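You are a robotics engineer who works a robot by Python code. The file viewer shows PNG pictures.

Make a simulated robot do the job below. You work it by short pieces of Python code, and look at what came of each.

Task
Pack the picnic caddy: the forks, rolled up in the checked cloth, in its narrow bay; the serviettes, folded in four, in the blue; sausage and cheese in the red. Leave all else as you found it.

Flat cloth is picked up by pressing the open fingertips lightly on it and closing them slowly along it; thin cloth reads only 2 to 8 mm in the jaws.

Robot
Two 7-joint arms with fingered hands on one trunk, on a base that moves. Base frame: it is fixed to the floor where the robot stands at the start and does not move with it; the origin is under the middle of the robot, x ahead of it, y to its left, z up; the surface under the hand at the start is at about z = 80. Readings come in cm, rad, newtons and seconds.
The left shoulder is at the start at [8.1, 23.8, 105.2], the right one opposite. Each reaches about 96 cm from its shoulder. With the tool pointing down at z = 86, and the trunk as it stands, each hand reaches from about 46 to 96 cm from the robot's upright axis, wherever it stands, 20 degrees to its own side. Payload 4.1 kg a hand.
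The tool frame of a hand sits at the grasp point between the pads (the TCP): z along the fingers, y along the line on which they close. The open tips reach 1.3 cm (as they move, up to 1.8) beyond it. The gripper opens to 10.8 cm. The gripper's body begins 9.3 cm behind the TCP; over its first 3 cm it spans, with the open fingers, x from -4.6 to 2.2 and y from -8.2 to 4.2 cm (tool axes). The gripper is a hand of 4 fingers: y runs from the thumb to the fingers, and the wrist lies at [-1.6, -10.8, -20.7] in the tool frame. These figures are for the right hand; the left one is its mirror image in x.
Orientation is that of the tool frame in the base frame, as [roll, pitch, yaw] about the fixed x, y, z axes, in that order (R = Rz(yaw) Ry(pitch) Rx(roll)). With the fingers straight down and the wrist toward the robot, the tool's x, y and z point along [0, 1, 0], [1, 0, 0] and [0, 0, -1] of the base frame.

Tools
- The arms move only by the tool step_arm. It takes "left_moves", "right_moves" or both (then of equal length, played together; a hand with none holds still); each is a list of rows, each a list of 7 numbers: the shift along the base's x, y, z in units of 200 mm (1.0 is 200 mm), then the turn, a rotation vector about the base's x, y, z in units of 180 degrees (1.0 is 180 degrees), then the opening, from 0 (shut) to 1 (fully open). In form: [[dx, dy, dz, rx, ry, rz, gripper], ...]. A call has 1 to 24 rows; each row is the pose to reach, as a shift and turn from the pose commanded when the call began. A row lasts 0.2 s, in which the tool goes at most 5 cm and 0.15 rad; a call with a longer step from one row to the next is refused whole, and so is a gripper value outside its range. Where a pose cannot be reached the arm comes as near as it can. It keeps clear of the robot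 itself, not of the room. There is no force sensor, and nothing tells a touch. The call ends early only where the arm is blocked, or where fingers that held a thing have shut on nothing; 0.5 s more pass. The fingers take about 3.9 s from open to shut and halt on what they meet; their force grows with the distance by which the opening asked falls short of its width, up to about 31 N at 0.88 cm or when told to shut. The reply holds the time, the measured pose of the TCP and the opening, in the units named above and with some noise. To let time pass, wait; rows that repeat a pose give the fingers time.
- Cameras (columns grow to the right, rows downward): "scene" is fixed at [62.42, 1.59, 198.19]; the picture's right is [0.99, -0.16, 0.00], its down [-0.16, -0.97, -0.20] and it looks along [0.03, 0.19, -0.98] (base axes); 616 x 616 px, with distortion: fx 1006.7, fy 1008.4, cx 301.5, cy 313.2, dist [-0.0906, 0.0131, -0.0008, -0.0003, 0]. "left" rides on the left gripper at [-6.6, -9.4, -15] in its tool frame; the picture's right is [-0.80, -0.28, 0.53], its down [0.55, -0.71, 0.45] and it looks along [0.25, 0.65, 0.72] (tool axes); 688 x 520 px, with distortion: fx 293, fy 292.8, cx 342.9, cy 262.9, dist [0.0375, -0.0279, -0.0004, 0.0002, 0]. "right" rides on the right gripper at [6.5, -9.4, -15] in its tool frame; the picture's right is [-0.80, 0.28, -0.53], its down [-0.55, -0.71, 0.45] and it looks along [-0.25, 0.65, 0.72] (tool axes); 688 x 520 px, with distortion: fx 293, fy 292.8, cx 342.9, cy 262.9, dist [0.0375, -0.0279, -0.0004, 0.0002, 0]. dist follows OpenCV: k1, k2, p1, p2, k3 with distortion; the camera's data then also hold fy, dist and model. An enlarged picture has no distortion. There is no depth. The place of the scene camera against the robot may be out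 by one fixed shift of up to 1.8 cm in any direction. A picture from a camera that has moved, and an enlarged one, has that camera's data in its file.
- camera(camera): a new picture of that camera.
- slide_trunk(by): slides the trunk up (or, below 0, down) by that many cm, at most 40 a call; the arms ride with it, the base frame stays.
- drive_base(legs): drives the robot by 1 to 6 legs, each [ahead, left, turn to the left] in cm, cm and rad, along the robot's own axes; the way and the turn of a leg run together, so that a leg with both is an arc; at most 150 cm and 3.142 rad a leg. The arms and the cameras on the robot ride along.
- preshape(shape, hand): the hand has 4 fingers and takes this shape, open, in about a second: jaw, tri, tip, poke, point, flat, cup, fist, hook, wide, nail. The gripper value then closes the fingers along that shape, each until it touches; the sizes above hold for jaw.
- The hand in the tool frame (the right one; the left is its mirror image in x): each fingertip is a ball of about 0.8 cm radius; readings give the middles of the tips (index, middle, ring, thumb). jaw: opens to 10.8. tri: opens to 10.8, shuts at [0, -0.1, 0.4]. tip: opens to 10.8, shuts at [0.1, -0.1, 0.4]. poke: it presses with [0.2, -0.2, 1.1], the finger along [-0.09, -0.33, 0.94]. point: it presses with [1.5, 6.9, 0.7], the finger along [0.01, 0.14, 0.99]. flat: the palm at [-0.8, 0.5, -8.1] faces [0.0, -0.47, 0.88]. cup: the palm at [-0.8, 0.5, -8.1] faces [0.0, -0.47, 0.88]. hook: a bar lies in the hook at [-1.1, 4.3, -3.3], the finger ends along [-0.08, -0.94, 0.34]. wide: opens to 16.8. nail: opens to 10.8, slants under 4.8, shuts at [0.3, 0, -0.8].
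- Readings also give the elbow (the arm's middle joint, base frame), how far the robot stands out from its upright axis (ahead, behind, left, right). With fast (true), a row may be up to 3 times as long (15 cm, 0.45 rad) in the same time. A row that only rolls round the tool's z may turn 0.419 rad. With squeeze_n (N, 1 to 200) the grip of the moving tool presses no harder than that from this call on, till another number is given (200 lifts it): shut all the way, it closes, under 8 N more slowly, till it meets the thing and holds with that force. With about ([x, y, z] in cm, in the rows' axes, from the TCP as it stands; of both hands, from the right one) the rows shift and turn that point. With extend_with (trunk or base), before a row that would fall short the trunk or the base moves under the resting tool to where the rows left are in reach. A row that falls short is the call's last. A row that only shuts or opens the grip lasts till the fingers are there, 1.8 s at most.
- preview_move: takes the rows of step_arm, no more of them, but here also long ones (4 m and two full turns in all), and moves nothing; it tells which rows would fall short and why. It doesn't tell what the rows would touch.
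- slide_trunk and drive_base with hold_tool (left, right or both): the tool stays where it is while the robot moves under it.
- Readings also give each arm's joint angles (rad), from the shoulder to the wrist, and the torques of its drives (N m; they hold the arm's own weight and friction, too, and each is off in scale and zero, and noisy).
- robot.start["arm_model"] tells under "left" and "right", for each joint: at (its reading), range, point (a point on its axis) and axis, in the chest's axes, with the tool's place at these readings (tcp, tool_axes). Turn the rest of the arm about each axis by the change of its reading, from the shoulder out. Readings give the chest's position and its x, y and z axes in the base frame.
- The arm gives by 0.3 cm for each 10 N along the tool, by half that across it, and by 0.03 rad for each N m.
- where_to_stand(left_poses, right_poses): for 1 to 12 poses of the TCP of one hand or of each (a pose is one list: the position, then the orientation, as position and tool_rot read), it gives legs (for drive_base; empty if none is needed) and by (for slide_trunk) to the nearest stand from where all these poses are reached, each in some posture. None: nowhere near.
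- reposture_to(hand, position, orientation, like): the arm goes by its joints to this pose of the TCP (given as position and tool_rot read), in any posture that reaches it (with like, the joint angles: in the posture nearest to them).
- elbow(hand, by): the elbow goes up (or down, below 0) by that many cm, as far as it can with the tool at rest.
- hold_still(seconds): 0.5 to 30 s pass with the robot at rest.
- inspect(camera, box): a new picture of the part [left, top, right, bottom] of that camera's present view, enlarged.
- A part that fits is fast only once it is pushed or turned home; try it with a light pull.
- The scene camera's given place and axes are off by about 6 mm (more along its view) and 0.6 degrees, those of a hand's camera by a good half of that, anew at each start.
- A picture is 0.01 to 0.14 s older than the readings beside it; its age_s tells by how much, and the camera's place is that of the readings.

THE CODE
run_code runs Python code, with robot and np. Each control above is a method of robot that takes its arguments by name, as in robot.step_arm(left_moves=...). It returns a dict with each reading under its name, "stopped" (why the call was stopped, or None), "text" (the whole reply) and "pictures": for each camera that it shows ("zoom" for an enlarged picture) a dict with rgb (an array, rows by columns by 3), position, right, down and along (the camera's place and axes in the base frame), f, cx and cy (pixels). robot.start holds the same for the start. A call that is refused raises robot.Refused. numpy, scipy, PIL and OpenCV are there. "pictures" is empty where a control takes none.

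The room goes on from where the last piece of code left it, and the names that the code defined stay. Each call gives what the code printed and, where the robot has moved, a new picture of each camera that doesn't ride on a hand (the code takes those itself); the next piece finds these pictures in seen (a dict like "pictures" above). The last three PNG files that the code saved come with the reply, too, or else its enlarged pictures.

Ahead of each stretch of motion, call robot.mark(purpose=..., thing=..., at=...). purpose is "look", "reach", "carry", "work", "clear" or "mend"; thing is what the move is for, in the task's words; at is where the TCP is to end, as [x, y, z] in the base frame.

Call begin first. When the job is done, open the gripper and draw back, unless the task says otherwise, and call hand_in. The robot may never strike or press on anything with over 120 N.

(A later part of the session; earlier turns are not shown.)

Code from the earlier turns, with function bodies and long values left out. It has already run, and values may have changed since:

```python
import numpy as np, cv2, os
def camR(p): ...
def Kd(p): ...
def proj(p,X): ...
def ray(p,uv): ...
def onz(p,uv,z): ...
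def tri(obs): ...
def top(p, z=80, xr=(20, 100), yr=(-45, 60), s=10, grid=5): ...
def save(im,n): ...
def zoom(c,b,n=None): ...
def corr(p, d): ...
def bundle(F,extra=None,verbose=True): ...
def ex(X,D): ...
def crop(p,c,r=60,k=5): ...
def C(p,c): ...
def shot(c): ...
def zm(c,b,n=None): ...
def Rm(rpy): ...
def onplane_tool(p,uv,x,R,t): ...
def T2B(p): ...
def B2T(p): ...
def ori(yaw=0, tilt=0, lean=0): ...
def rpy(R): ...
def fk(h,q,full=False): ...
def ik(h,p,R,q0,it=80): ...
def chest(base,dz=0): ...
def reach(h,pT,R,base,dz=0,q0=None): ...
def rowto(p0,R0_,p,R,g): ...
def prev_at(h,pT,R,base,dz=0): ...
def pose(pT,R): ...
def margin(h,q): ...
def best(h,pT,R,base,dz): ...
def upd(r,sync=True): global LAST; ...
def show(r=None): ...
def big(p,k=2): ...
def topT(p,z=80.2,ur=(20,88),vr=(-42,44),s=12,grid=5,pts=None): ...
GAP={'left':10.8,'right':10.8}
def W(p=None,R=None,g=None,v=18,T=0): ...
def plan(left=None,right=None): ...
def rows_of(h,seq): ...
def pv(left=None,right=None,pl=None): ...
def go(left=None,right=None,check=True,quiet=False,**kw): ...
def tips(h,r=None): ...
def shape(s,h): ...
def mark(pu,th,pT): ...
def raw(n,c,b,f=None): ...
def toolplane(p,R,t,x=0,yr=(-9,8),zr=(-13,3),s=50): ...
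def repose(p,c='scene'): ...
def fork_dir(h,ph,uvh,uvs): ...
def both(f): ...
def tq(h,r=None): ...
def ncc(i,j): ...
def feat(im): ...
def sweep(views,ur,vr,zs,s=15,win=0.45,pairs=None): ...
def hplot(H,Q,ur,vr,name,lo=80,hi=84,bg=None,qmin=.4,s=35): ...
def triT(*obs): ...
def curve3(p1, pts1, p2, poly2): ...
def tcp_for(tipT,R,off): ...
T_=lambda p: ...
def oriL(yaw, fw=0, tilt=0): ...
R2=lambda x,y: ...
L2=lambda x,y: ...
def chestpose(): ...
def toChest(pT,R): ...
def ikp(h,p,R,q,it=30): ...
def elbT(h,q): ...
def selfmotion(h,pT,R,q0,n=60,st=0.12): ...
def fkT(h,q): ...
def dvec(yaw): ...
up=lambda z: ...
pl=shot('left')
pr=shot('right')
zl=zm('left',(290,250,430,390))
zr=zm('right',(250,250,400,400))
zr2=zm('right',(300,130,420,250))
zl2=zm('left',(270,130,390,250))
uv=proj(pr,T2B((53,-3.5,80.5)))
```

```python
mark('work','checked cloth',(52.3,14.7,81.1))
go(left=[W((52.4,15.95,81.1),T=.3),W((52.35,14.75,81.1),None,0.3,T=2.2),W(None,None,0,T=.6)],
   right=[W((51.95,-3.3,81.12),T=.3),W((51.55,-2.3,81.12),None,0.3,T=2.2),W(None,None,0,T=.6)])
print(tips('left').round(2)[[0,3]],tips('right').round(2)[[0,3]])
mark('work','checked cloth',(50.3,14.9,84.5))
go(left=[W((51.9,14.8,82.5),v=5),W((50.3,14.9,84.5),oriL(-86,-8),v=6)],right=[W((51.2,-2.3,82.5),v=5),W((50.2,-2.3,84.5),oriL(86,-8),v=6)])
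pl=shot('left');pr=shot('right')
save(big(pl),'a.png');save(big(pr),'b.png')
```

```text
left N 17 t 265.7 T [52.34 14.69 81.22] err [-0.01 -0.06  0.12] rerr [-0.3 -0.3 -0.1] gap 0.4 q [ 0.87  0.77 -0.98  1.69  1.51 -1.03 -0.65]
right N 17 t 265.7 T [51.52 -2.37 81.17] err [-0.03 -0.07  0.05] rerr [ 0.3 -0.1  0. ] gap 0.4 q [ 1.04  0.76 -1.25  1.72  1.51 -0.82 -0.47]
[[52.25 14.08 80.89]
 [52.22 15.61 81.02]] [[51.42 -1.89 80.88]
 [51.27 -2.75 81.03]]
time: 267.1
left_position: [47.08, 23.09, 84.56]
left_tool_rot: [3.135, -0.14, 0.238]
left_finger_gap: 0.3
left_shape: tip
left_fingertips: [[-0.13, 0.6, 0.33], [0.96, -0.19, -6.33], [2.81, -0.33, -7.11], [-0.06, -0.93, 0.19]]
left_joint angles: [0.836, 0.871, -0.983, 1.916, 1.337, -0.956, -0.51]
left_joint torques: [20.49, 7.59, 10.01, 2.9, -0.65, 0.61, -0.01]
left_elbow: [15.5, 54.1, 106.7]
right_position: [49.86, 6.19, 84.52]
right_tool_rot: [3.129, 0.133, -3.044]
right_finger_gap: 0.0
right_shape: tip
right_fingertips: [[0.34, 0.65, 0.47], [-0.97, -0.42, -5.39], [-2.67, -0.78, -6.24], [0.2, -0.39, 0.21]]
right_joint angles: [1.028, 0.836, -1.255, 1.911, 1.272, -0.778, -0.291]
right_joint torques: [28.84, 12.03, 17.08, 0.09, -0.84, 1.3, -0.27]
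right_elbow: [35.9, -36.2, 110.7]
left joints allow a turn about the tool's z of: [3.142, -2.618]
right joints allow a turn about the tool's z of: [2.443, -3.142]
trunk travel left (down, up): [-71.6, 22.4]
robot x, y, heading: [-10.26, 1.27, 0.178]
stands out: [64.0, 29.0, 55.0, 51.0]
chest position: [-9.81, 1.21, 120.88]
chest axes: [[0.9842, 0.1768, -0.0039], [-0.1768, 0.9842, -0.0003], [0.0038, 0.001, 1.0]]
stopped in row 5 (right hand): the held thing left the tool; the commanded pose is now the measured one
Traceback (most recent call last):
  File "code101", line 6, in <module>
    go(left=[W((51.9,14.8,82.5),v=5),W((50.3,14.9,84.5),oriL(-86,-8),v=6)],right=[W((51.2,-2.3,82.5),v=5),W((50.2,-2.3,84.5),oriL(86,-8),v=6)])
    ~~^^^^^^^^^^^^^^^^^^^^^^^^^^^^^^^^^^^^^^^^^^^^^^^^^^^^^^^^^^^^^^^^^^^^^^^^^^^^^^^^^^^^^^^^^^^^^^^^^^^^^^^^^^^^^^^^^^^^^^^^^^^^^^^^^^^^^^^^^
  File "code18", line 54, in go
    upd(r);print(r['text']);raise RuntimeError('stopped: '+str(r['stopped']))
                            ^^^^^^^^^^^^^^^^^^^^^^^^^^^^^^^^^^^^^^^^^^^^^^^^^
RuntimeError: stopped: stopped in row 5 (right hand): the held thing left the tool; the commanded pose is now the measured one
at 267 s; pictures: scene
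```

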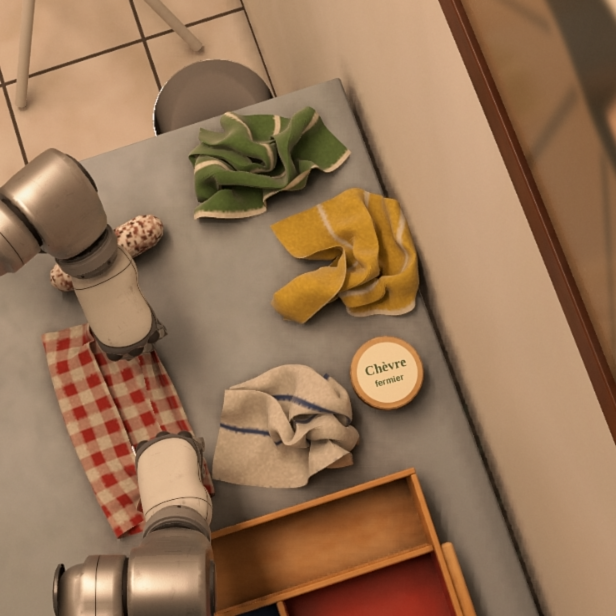

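```python
GAP['left']=GAP['right']=0
show()
pl=shot('left');pr=shot('right')
save(big(pl),'a.png');save(big(pr),'b.png')
zr2=zm('right',(300,130,420,250)); zl2=zm('left',(270,130,390,250));save(np.hstack([zr2['rgb'],zl2['rgb']]),'c.png')
```

```text
t 267.1 stopped stopped in row 5 (right hand): the held thing left the tool; the commanded pose is now the measured one base [-10.26, 1.27, 0.178] chest z 120.88
left T [50.29 14.85 84.56] rot [3.135, -0.14, 0.238] gap 0.3 q [ 0.84  0.87 -0.98  1.92  1.34 -0.96 -0.51] elbow [ 24.  51. 107.]
right T [50.19 -2.27 84.52] rot [3.129, 0.133, -3.044] gap 0.0 q [ 1.03  0.84 -1.25  1.91  1.27 -0.78 -0.29] elbow [ 29. -42. 111.]
at 267 s; pictures: a.png, b.png, c.png
```

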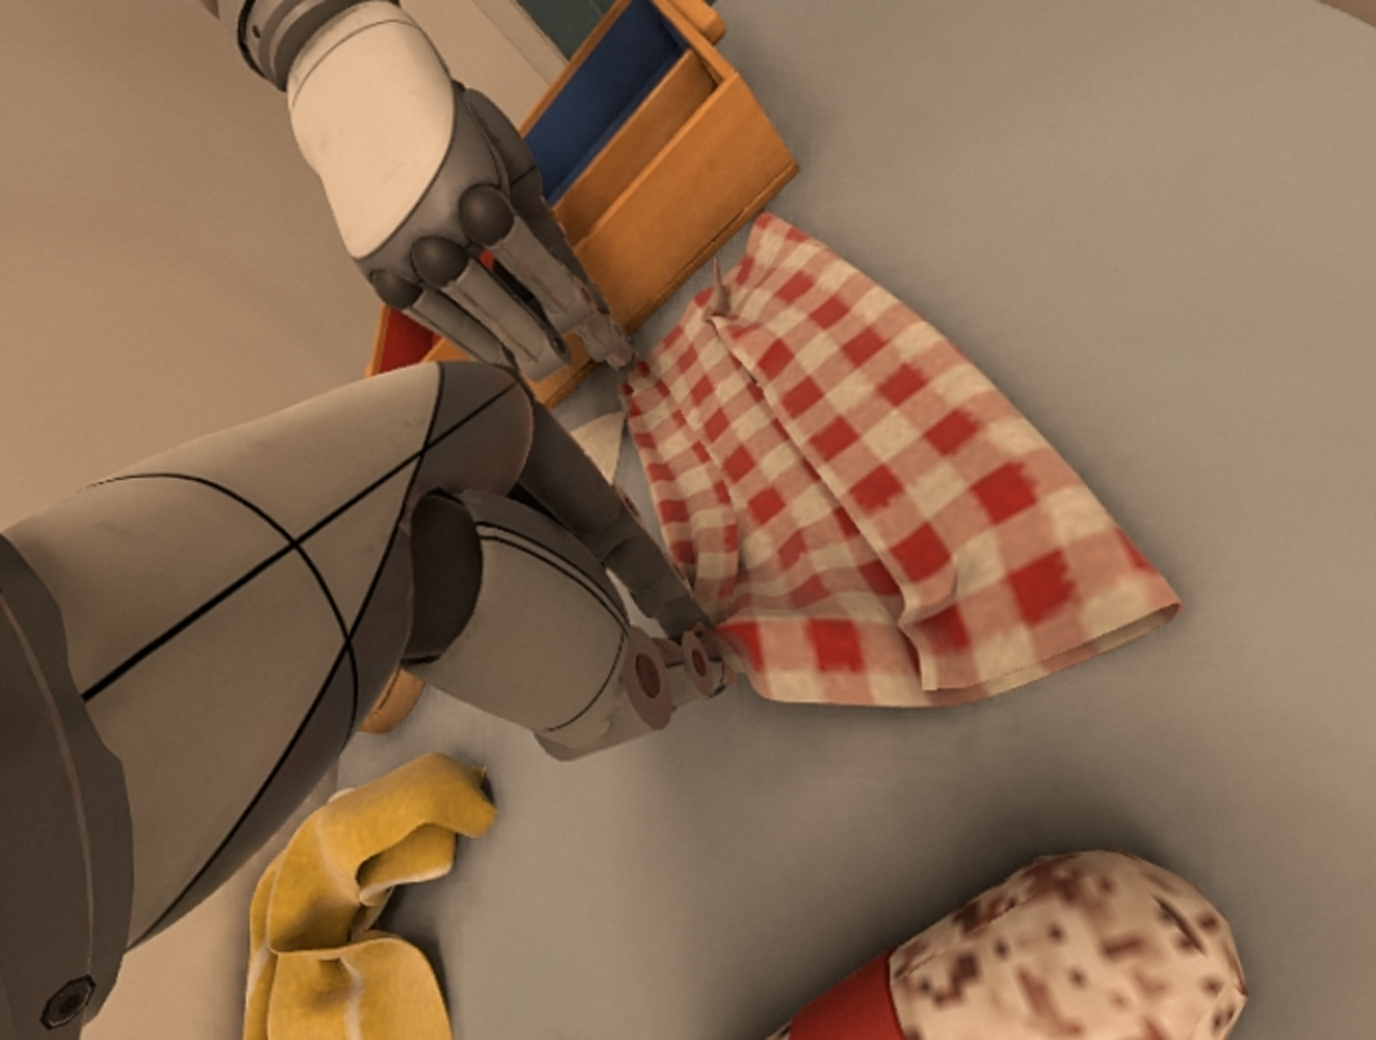

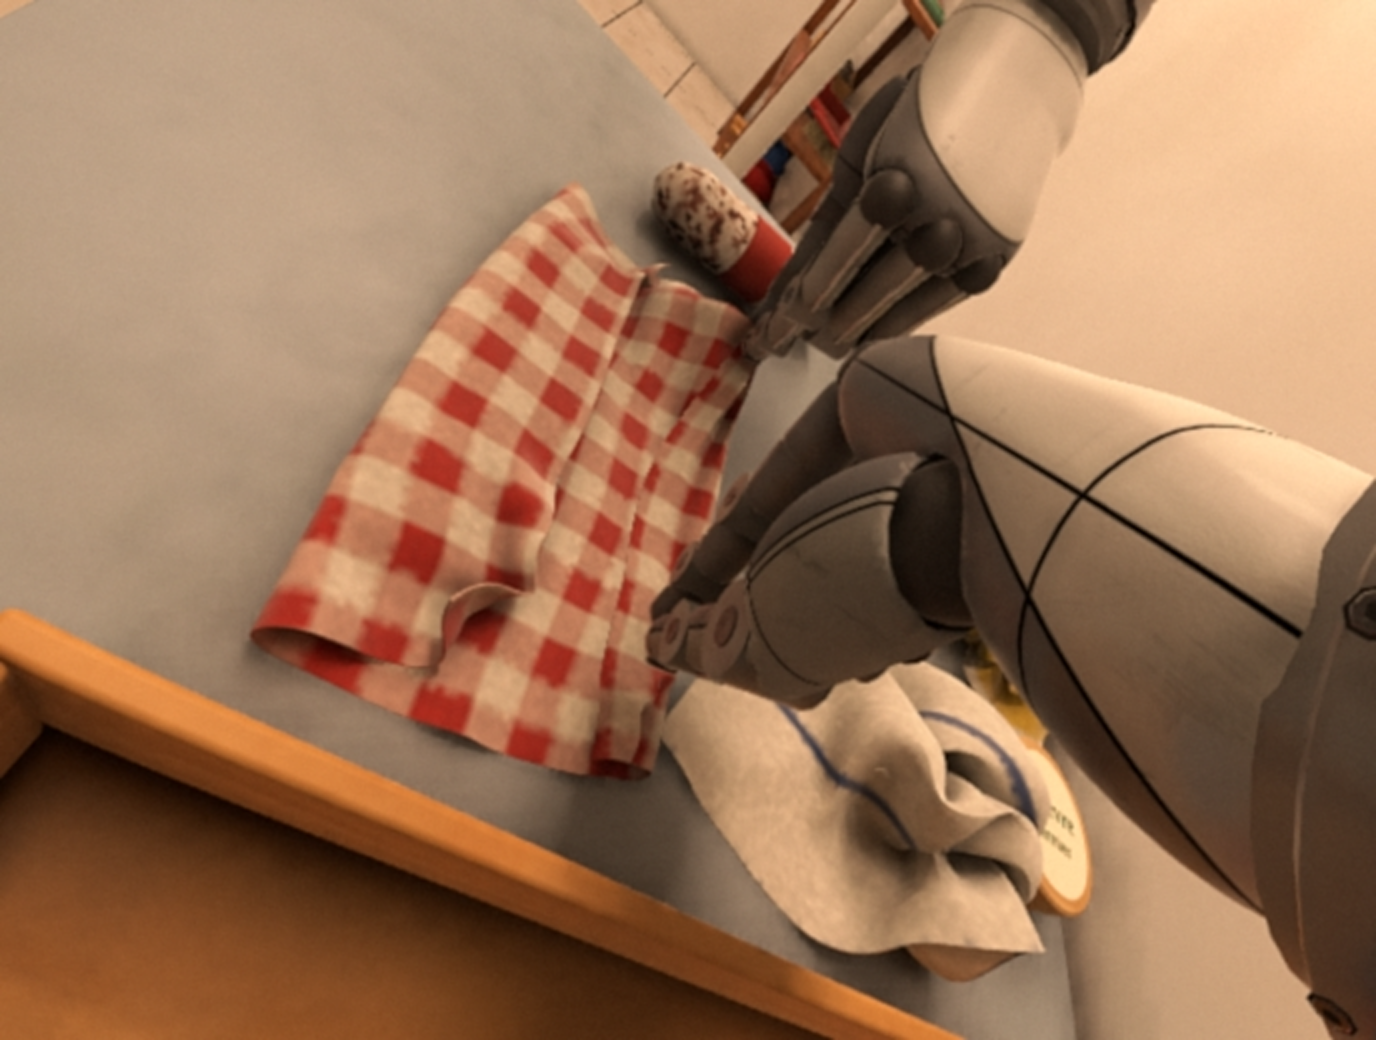

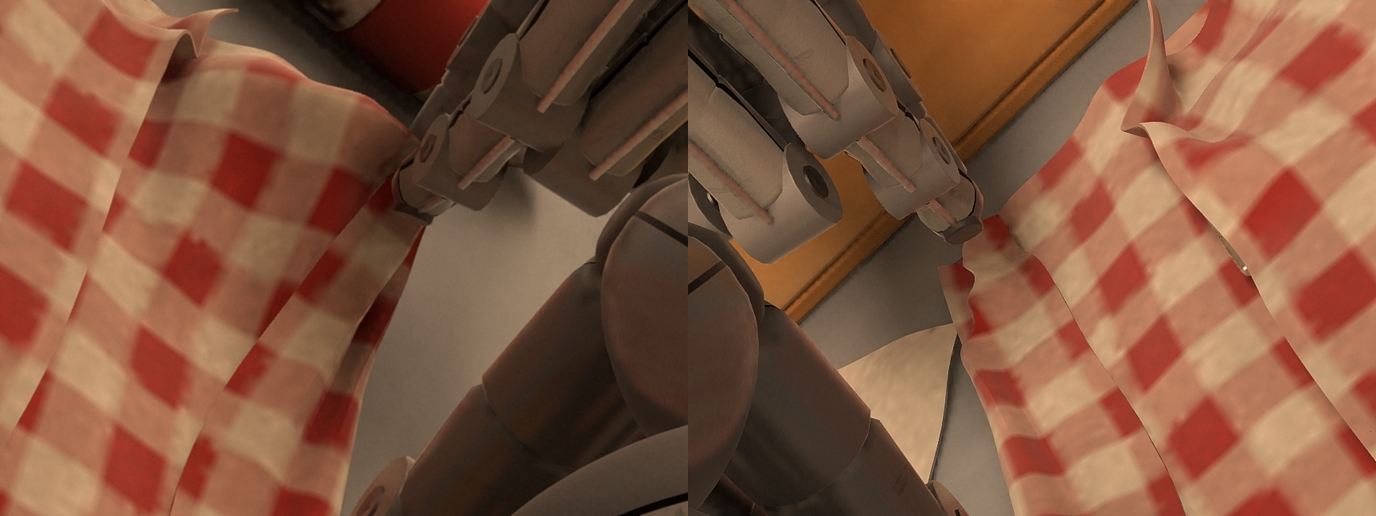

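```python
zr=zm('right',(270,310,370,400),'a.png')
save(np.vstack([topT(pr,80.6,(42,56),(-9,22),34,2),topT(pl,80.6,(42,56),(-9,22),34,2)]),'b.png')
zs=zm('scene',(20,300,240,560)); save(topT(zs,80.5,(36,56),(-9,22),34,2),'c.png')
```

```text
at 267 s; pictures: a.png, b.png, c.png
```

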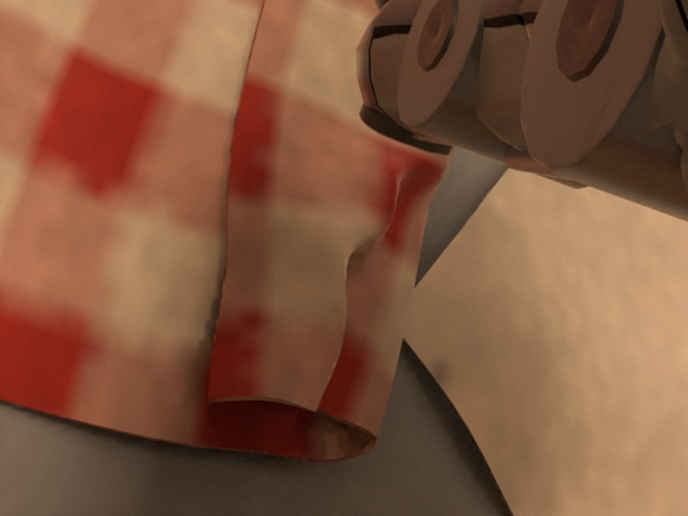

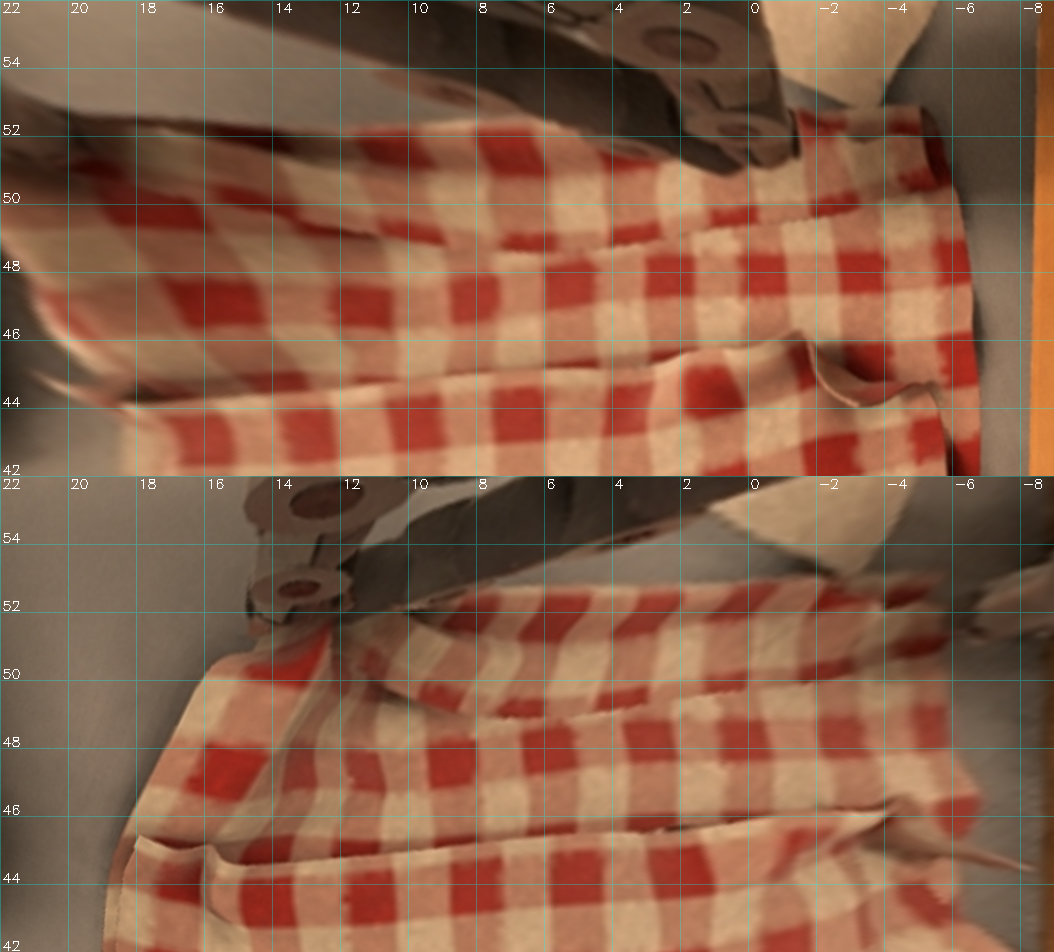

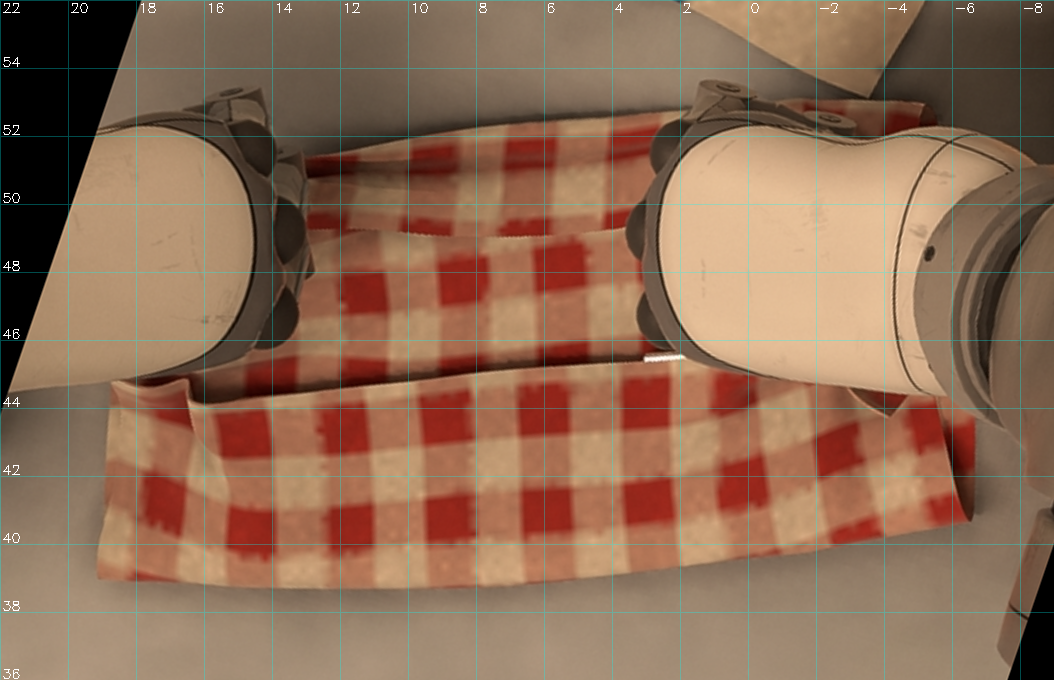

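```python
z1=zm('left',(300,170,340,200),'a.png')
print(triT((zr,(209,401)),(zl2,(315,216))))
for q in ((209,401),(265,398),(317,411),(374,442),(320,460),(200,447)):
    print(q,[B2T(onz(zr,q,z)).round(1).tolist() for z in (80.3,80.8,81.3)])
im=z1['rgb'].copy()
for q,c in (((209,401),(0,255,0)),((317,411),(0,255,255)),((374,442),(255,0,255))):
    for z in (80.3,80.6,80.9,81.2,81.5):
        x,y=proj(z1,onz(zr,q,z)).round().astype(int);cv2.circle(im,(int(x),int(y)),3,c,-1);cv2.putText(im,str(z),(int(x)+4,int(y)),0,.35,c,1)
save(im,'a.png')
```

```text
(array([50.71, -5.52, 80.42]), [0.02, 0.02])
(209, 401) [[50.8, -5.5, 80.3], [50.5, -5.6, 80.8], [50.2, -5.8, 81.3]]
(265, 398) [[51.5, -5.2, 80.3], [51.2, -5.3, 80.8], [50.9, -5.5, 81.3]]
(317, 411) [[52.2, -5.0, 80.3], [51.9, -5.2, 80.8], [51.6, -5.4, 81.3]]
(374, 442) [[53.1, -5.0, 80.3], [52.8, -5.2, 80.8], [52.4, -5.4, 81.3]]
(320, 460) [[52.4, -5.5, 80.3], [52.1, -5.7, 80.8], [51.8, -5.8, 81.3]]
(200, 447) [[50.8, -6.0, 80.3], [50.6, -6.1, 80.8], [50.3, -6.3, 81.3]]
at 267 s; pictures: a.png
```

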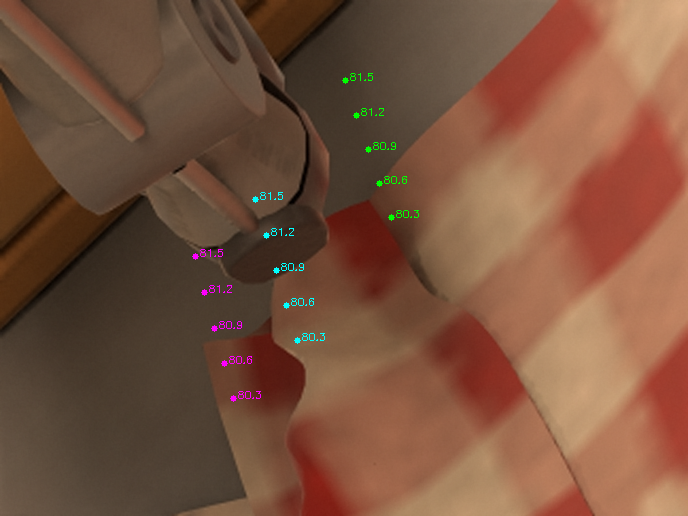

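```python
mark('work','checked cloth',(45.5,15.6,88))
go(left=[W((48.5,15.2,86.6),oriL(-86,-8),v=6),W((45.5,15.8,88),oriL(-86,-10),v=6)],right=[W((49.5,-3,86.5),oriL(80,0),2),W((48.5,-3.5,88.5),oriL(70,0),3.5)])
pl=shot('left');pr=shot('right')
save(big(pl),'a.png');save(big(pr),'b.png')
zs=zm('scene',(20,300,240,560)); save(topT(zs,82,(36,56),(-9,22),34,2),'c.png')
```

```text
left N 8 t 269.2 T [45.49 15.84 88.02] err [-0.01  0.04  0.02] rerr [-0.   0.1  0. ] gap 0.3 q [ 0.78  0.98 -0.95  2.15  1.26 -0.96 -0.38]
right N 8 t 269.2 T [48.5  -3.53 88.54] err [-0.   -0.03  0.04] rerr [0.1 0.2 0. ] gap 3.63 q [ 1.03  0.9  -1.2   2.03  1.19 -0.86  0.12]
at 269 s; pictures: scene, a.png, b.png, c.png
```

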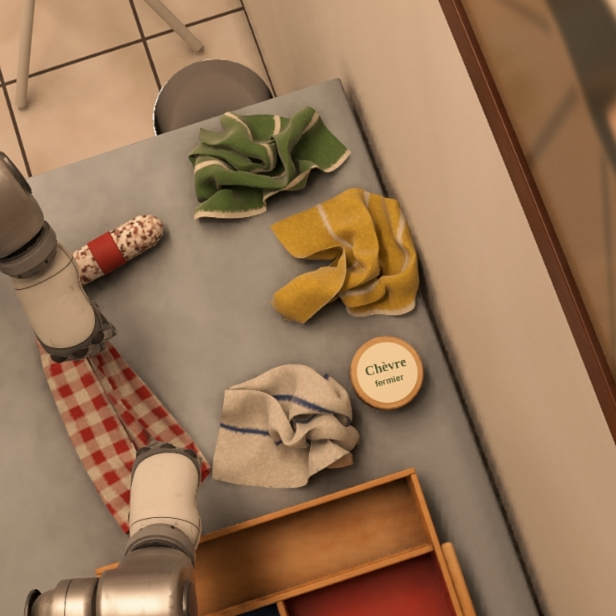

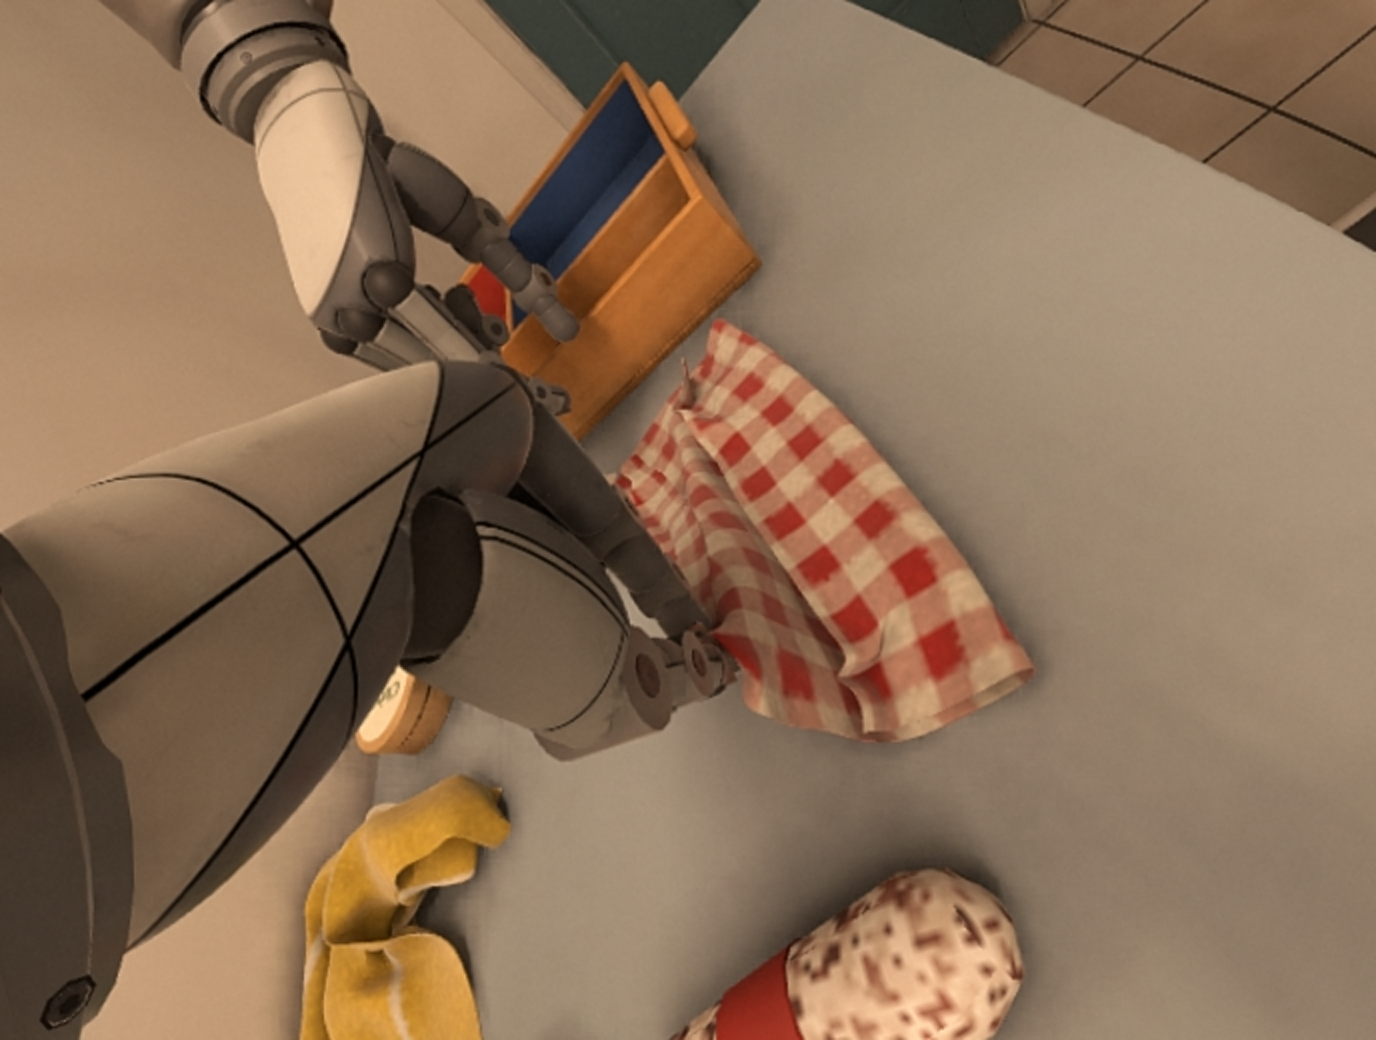

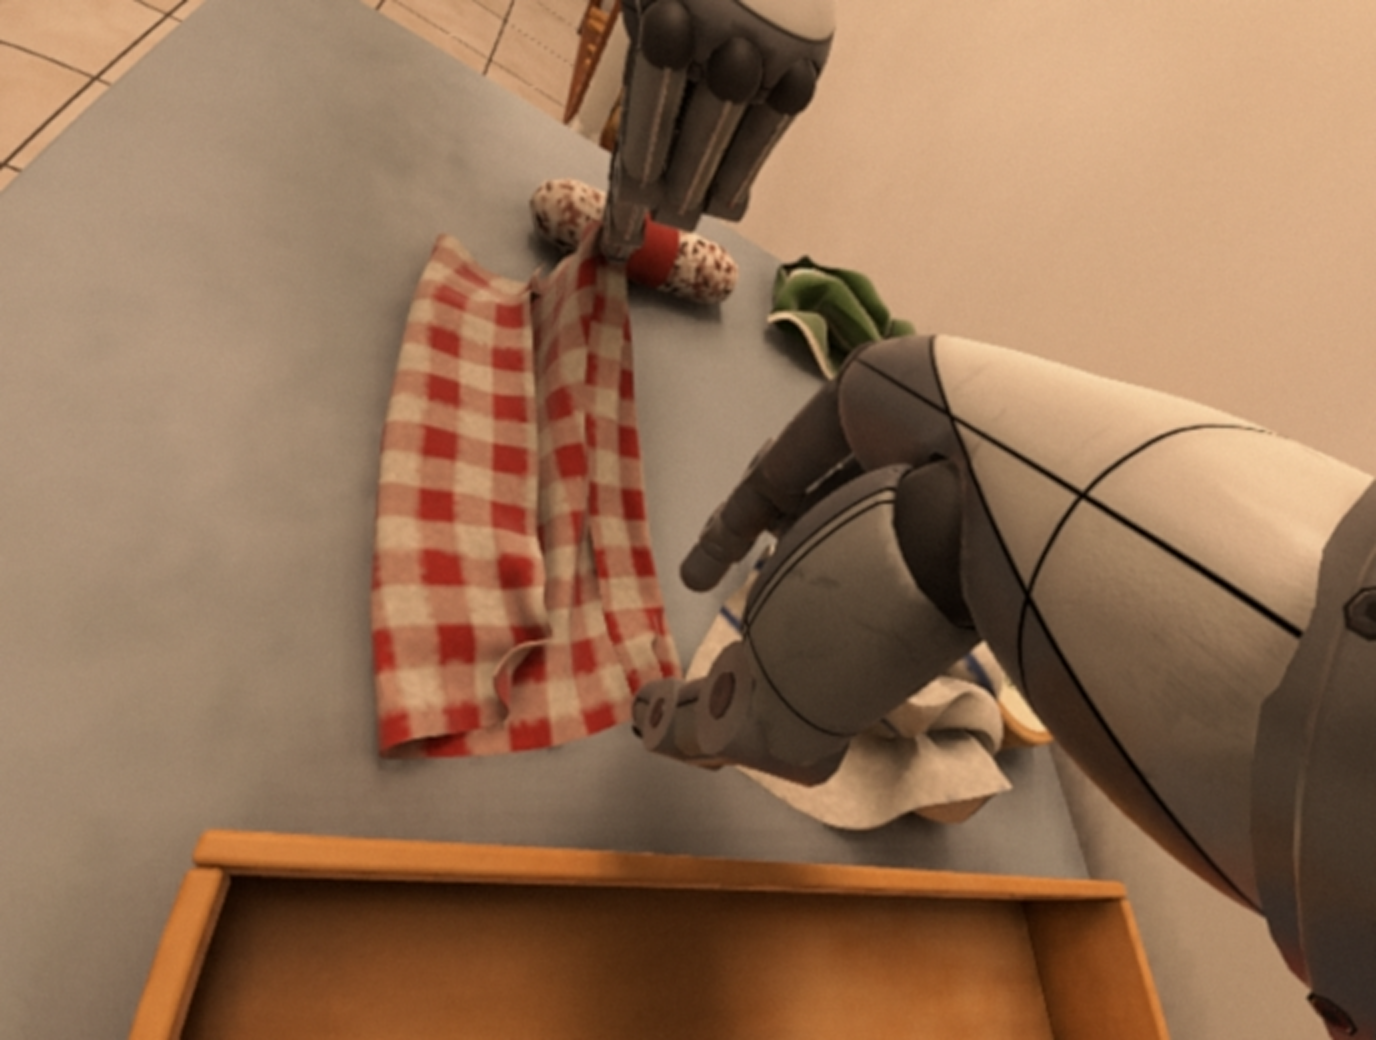

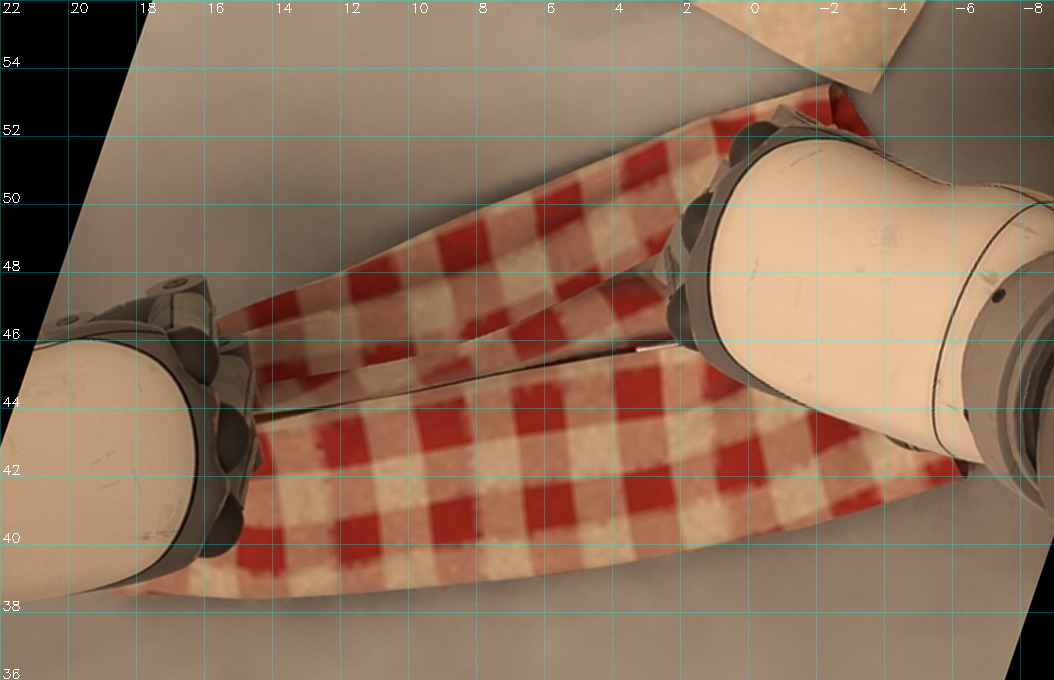

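```python
zr=zm('right',(200,120,420,385));zr_a=zm('right',(240,230,380,380));zl=zm('left',(290,180,420,330))
save(big(zr_a),'a.png');save(big(zl),'b.png')
ur,vr=(42,55),(-5,16)
H,Q=sweep([zs,zr],ur,vr,np.arange(80.1,88,.15),s=15,win=.6)
hplot(H,Q,ur,vr,'c.png',80,88,bg=topT(zs,83,ur,vr,35,2),qmin=.5)
```

```text
at 269 s; pictures: a.png, b.png, c.png
```

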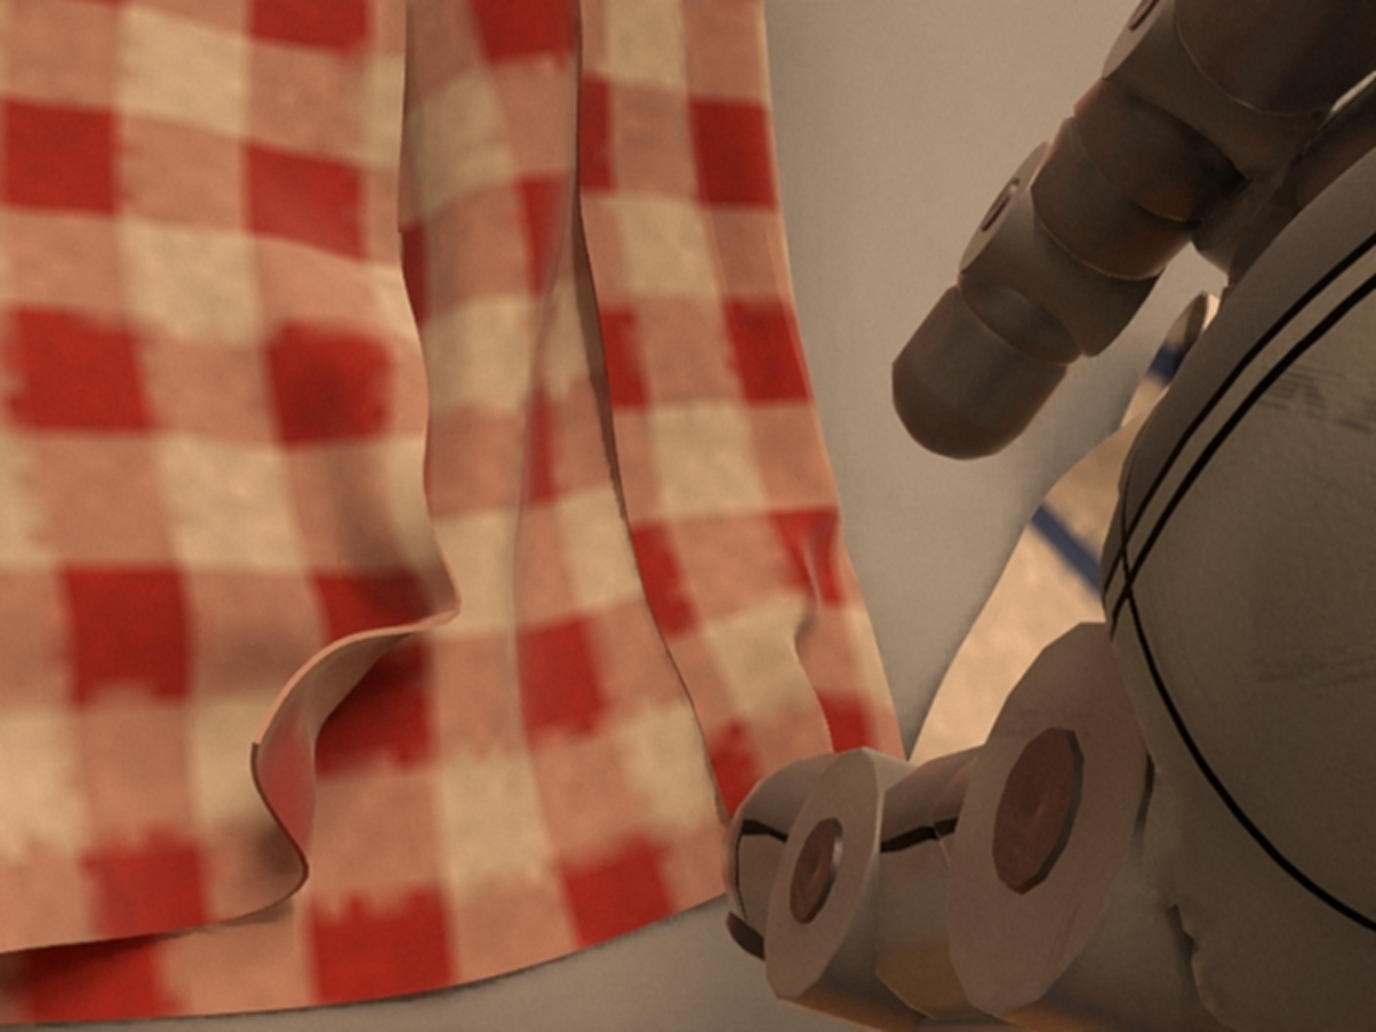

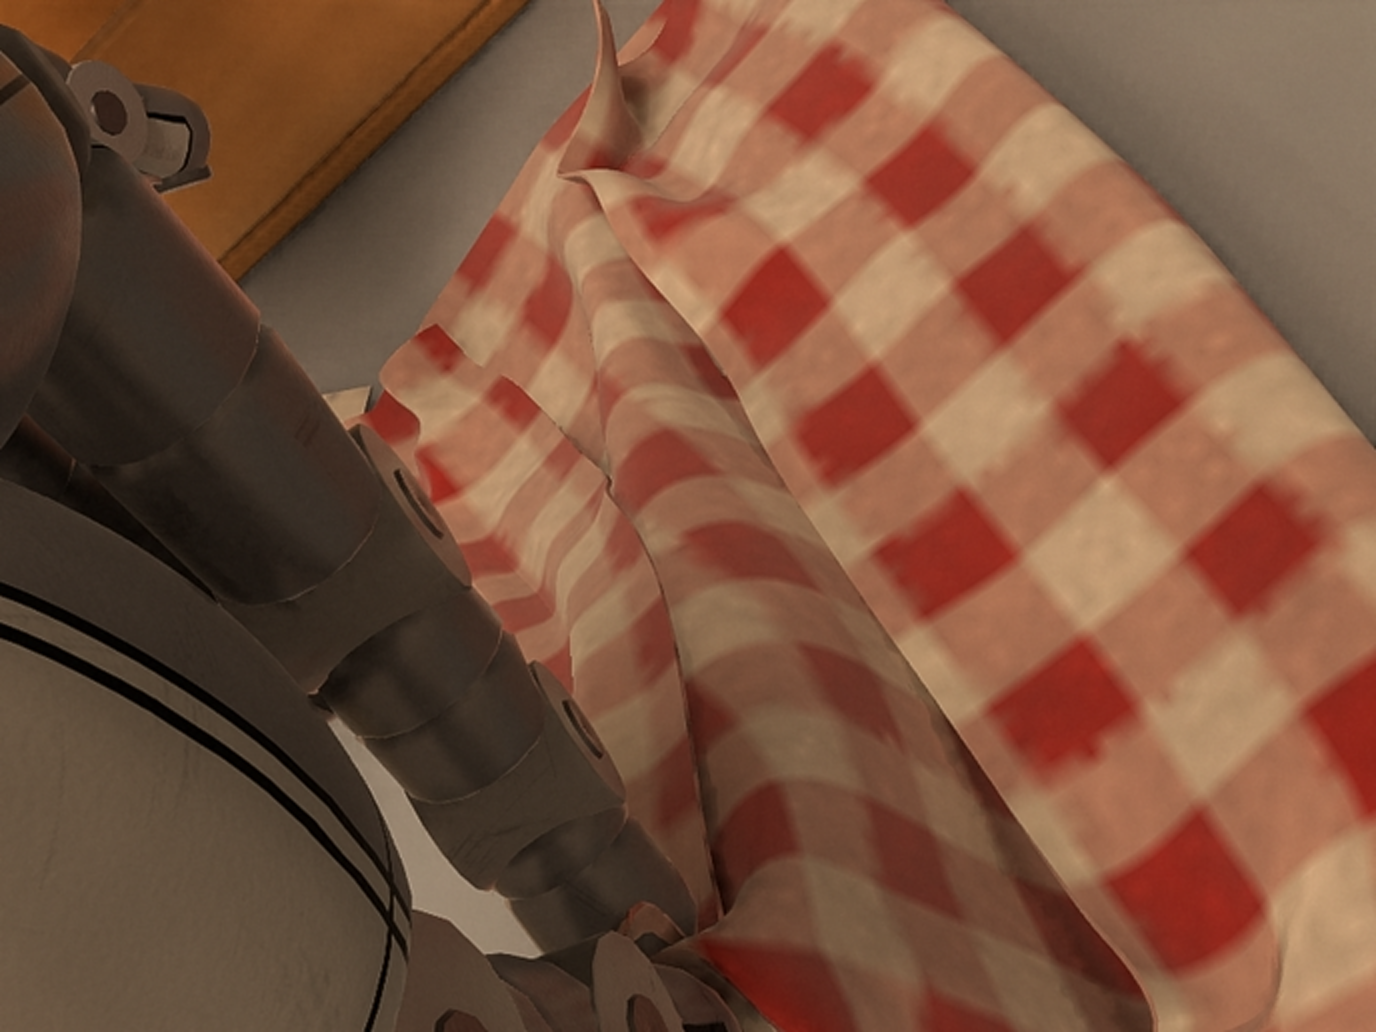

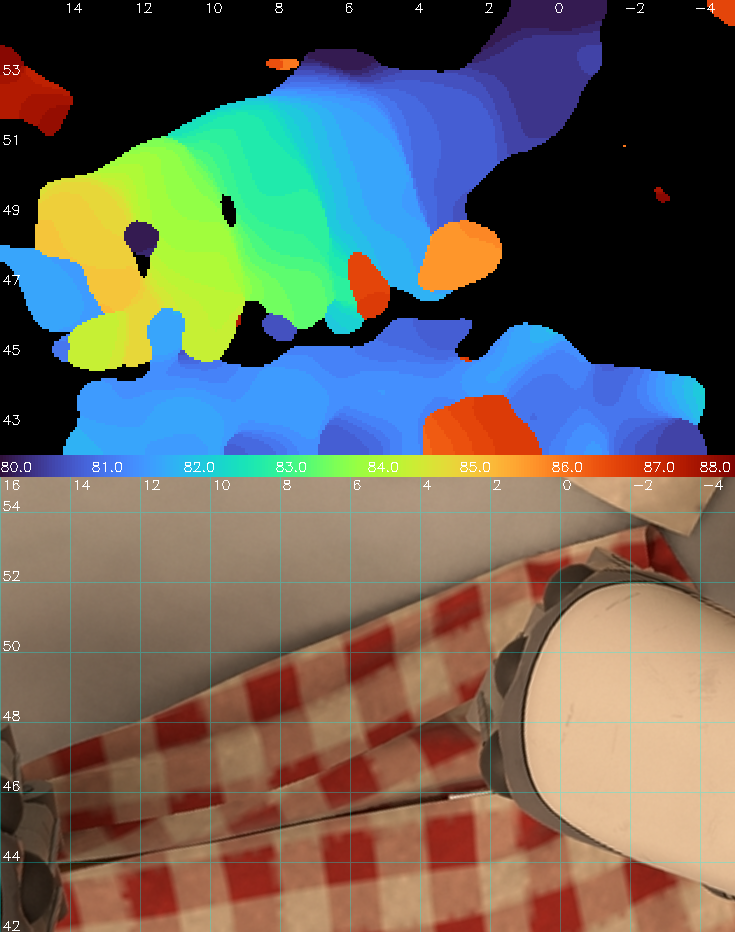

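```python
mark('mend','checked cloth',(50.6,-0.3,84))
go(left=[W((46.2,15.4,87.3),oriL(-86,-10))],right=[W((50.4,-0.4,84.6),ori(103),3.8)])
pr=shot('right');zr=zm('right',(240,250,400,400))
save(topT(pr,80.5,(44,57),(-8,10),50,1),'a.png');save(big(zr),'b.png')
print(tips('right').round(2)[[0,3]])
```

```text
left N 7 t 271.1 T [46.24 15.44 87.25] err [ 0.04  0.04 -0.05] rerr [-0.   0.2  0. ] gap 0.3 q [ 0.79  0.96 -0.96  2.11  1.25 -0.96 -0.39]
right N 7 t 271.1 T [50.34 -0.33 84.63] err [-0.06  0.07  0.03] rerr [ 0.1  0.1 -0.1] gap 3.93 q [ 1.13  0.71 -1.21  1.67  1.74 -0.99 -0.79]
[[49.73  2.31 84.18]
 [51.17 -2.98 84.4 ]]
at 271 s; pictures: scene, a.png, b.png
```

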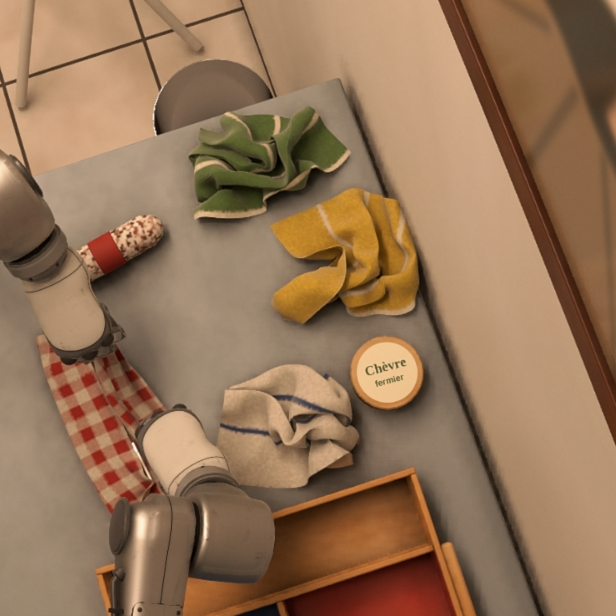

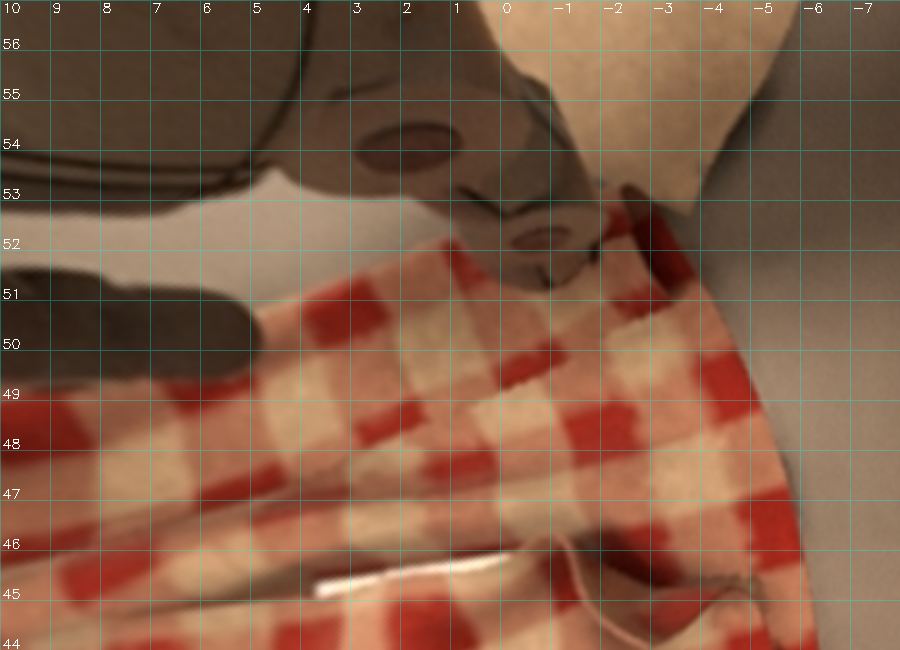

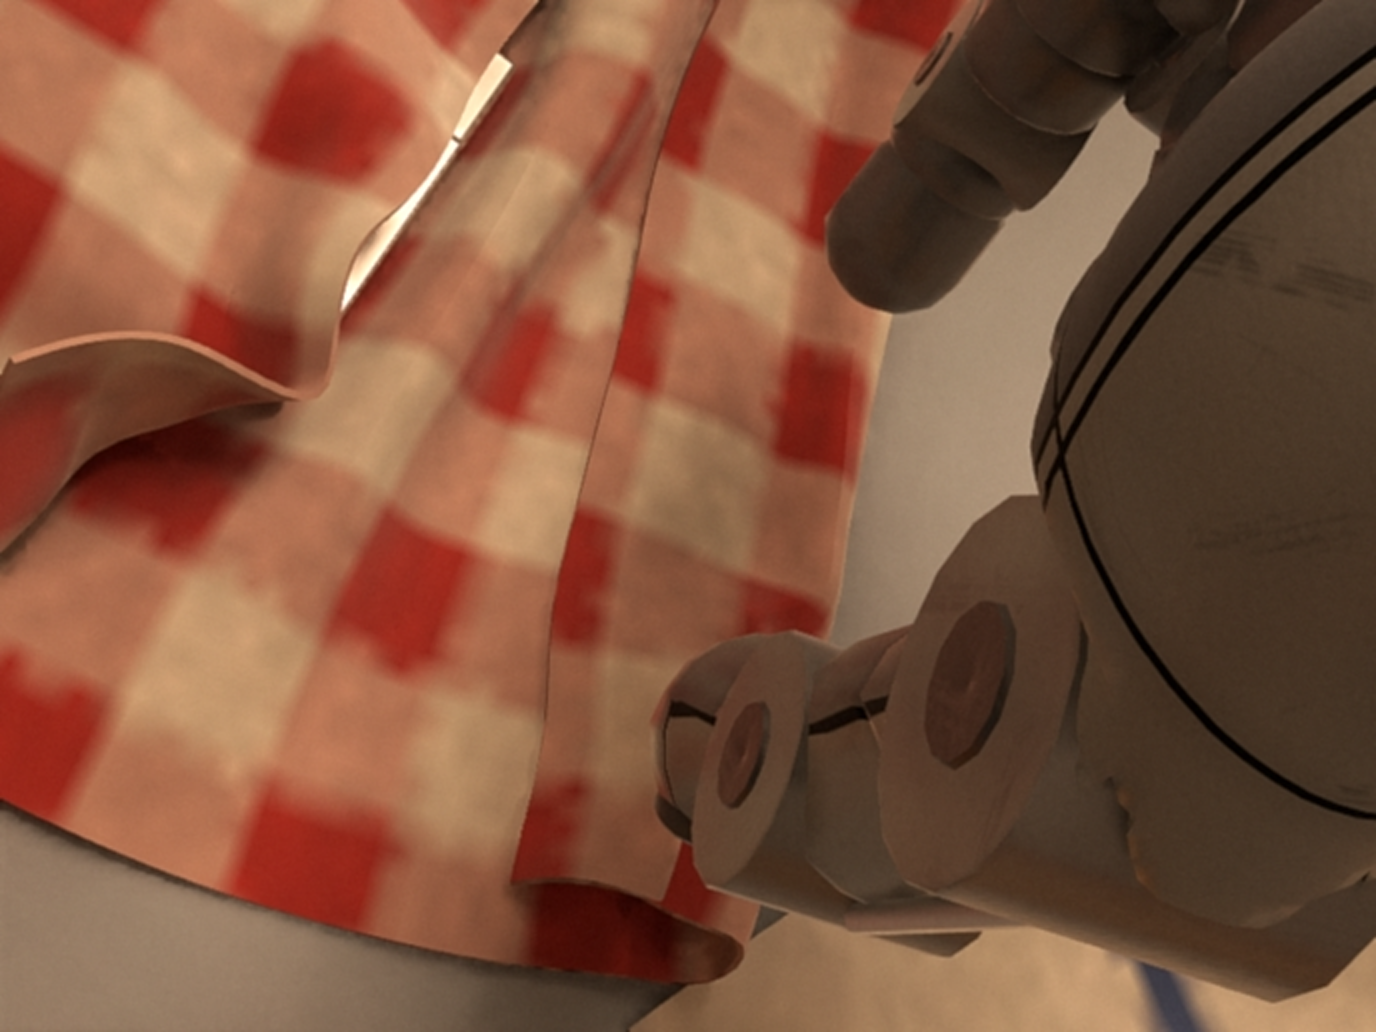

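```python
P=np.array([50.35,-0.05,81.1]);P2=P+dvec(112)*1.6
go(right=[W(P+up(1.2),ori(112),3.8,v=8),W(P,v=3),W(P2,None,0.3,T=2.6),W(None,None,0,T=.6)])
print(tips('right').round(2)[[0,3]])
zr=zm('right',(260,250,400,380));zl=zm('left',(280,170,400,290))
save(np.hstack([zr['rgb'],zl['rgb']]),'a.png')
```

```text
right N 21 t 276.3 T [49.77  1.49 81.21] err [0.02 0.06 0.11] rerr [-0.1 -0.3  0. ] gap 0.65 q [ 1.1   0.61 -1.22  1.55  1.77 -1.06 -0.99]
[[49.36  1.92 80.99]
 [50.02  0.72 81.01]]
at 276 s; pictures: scene, a.png
```

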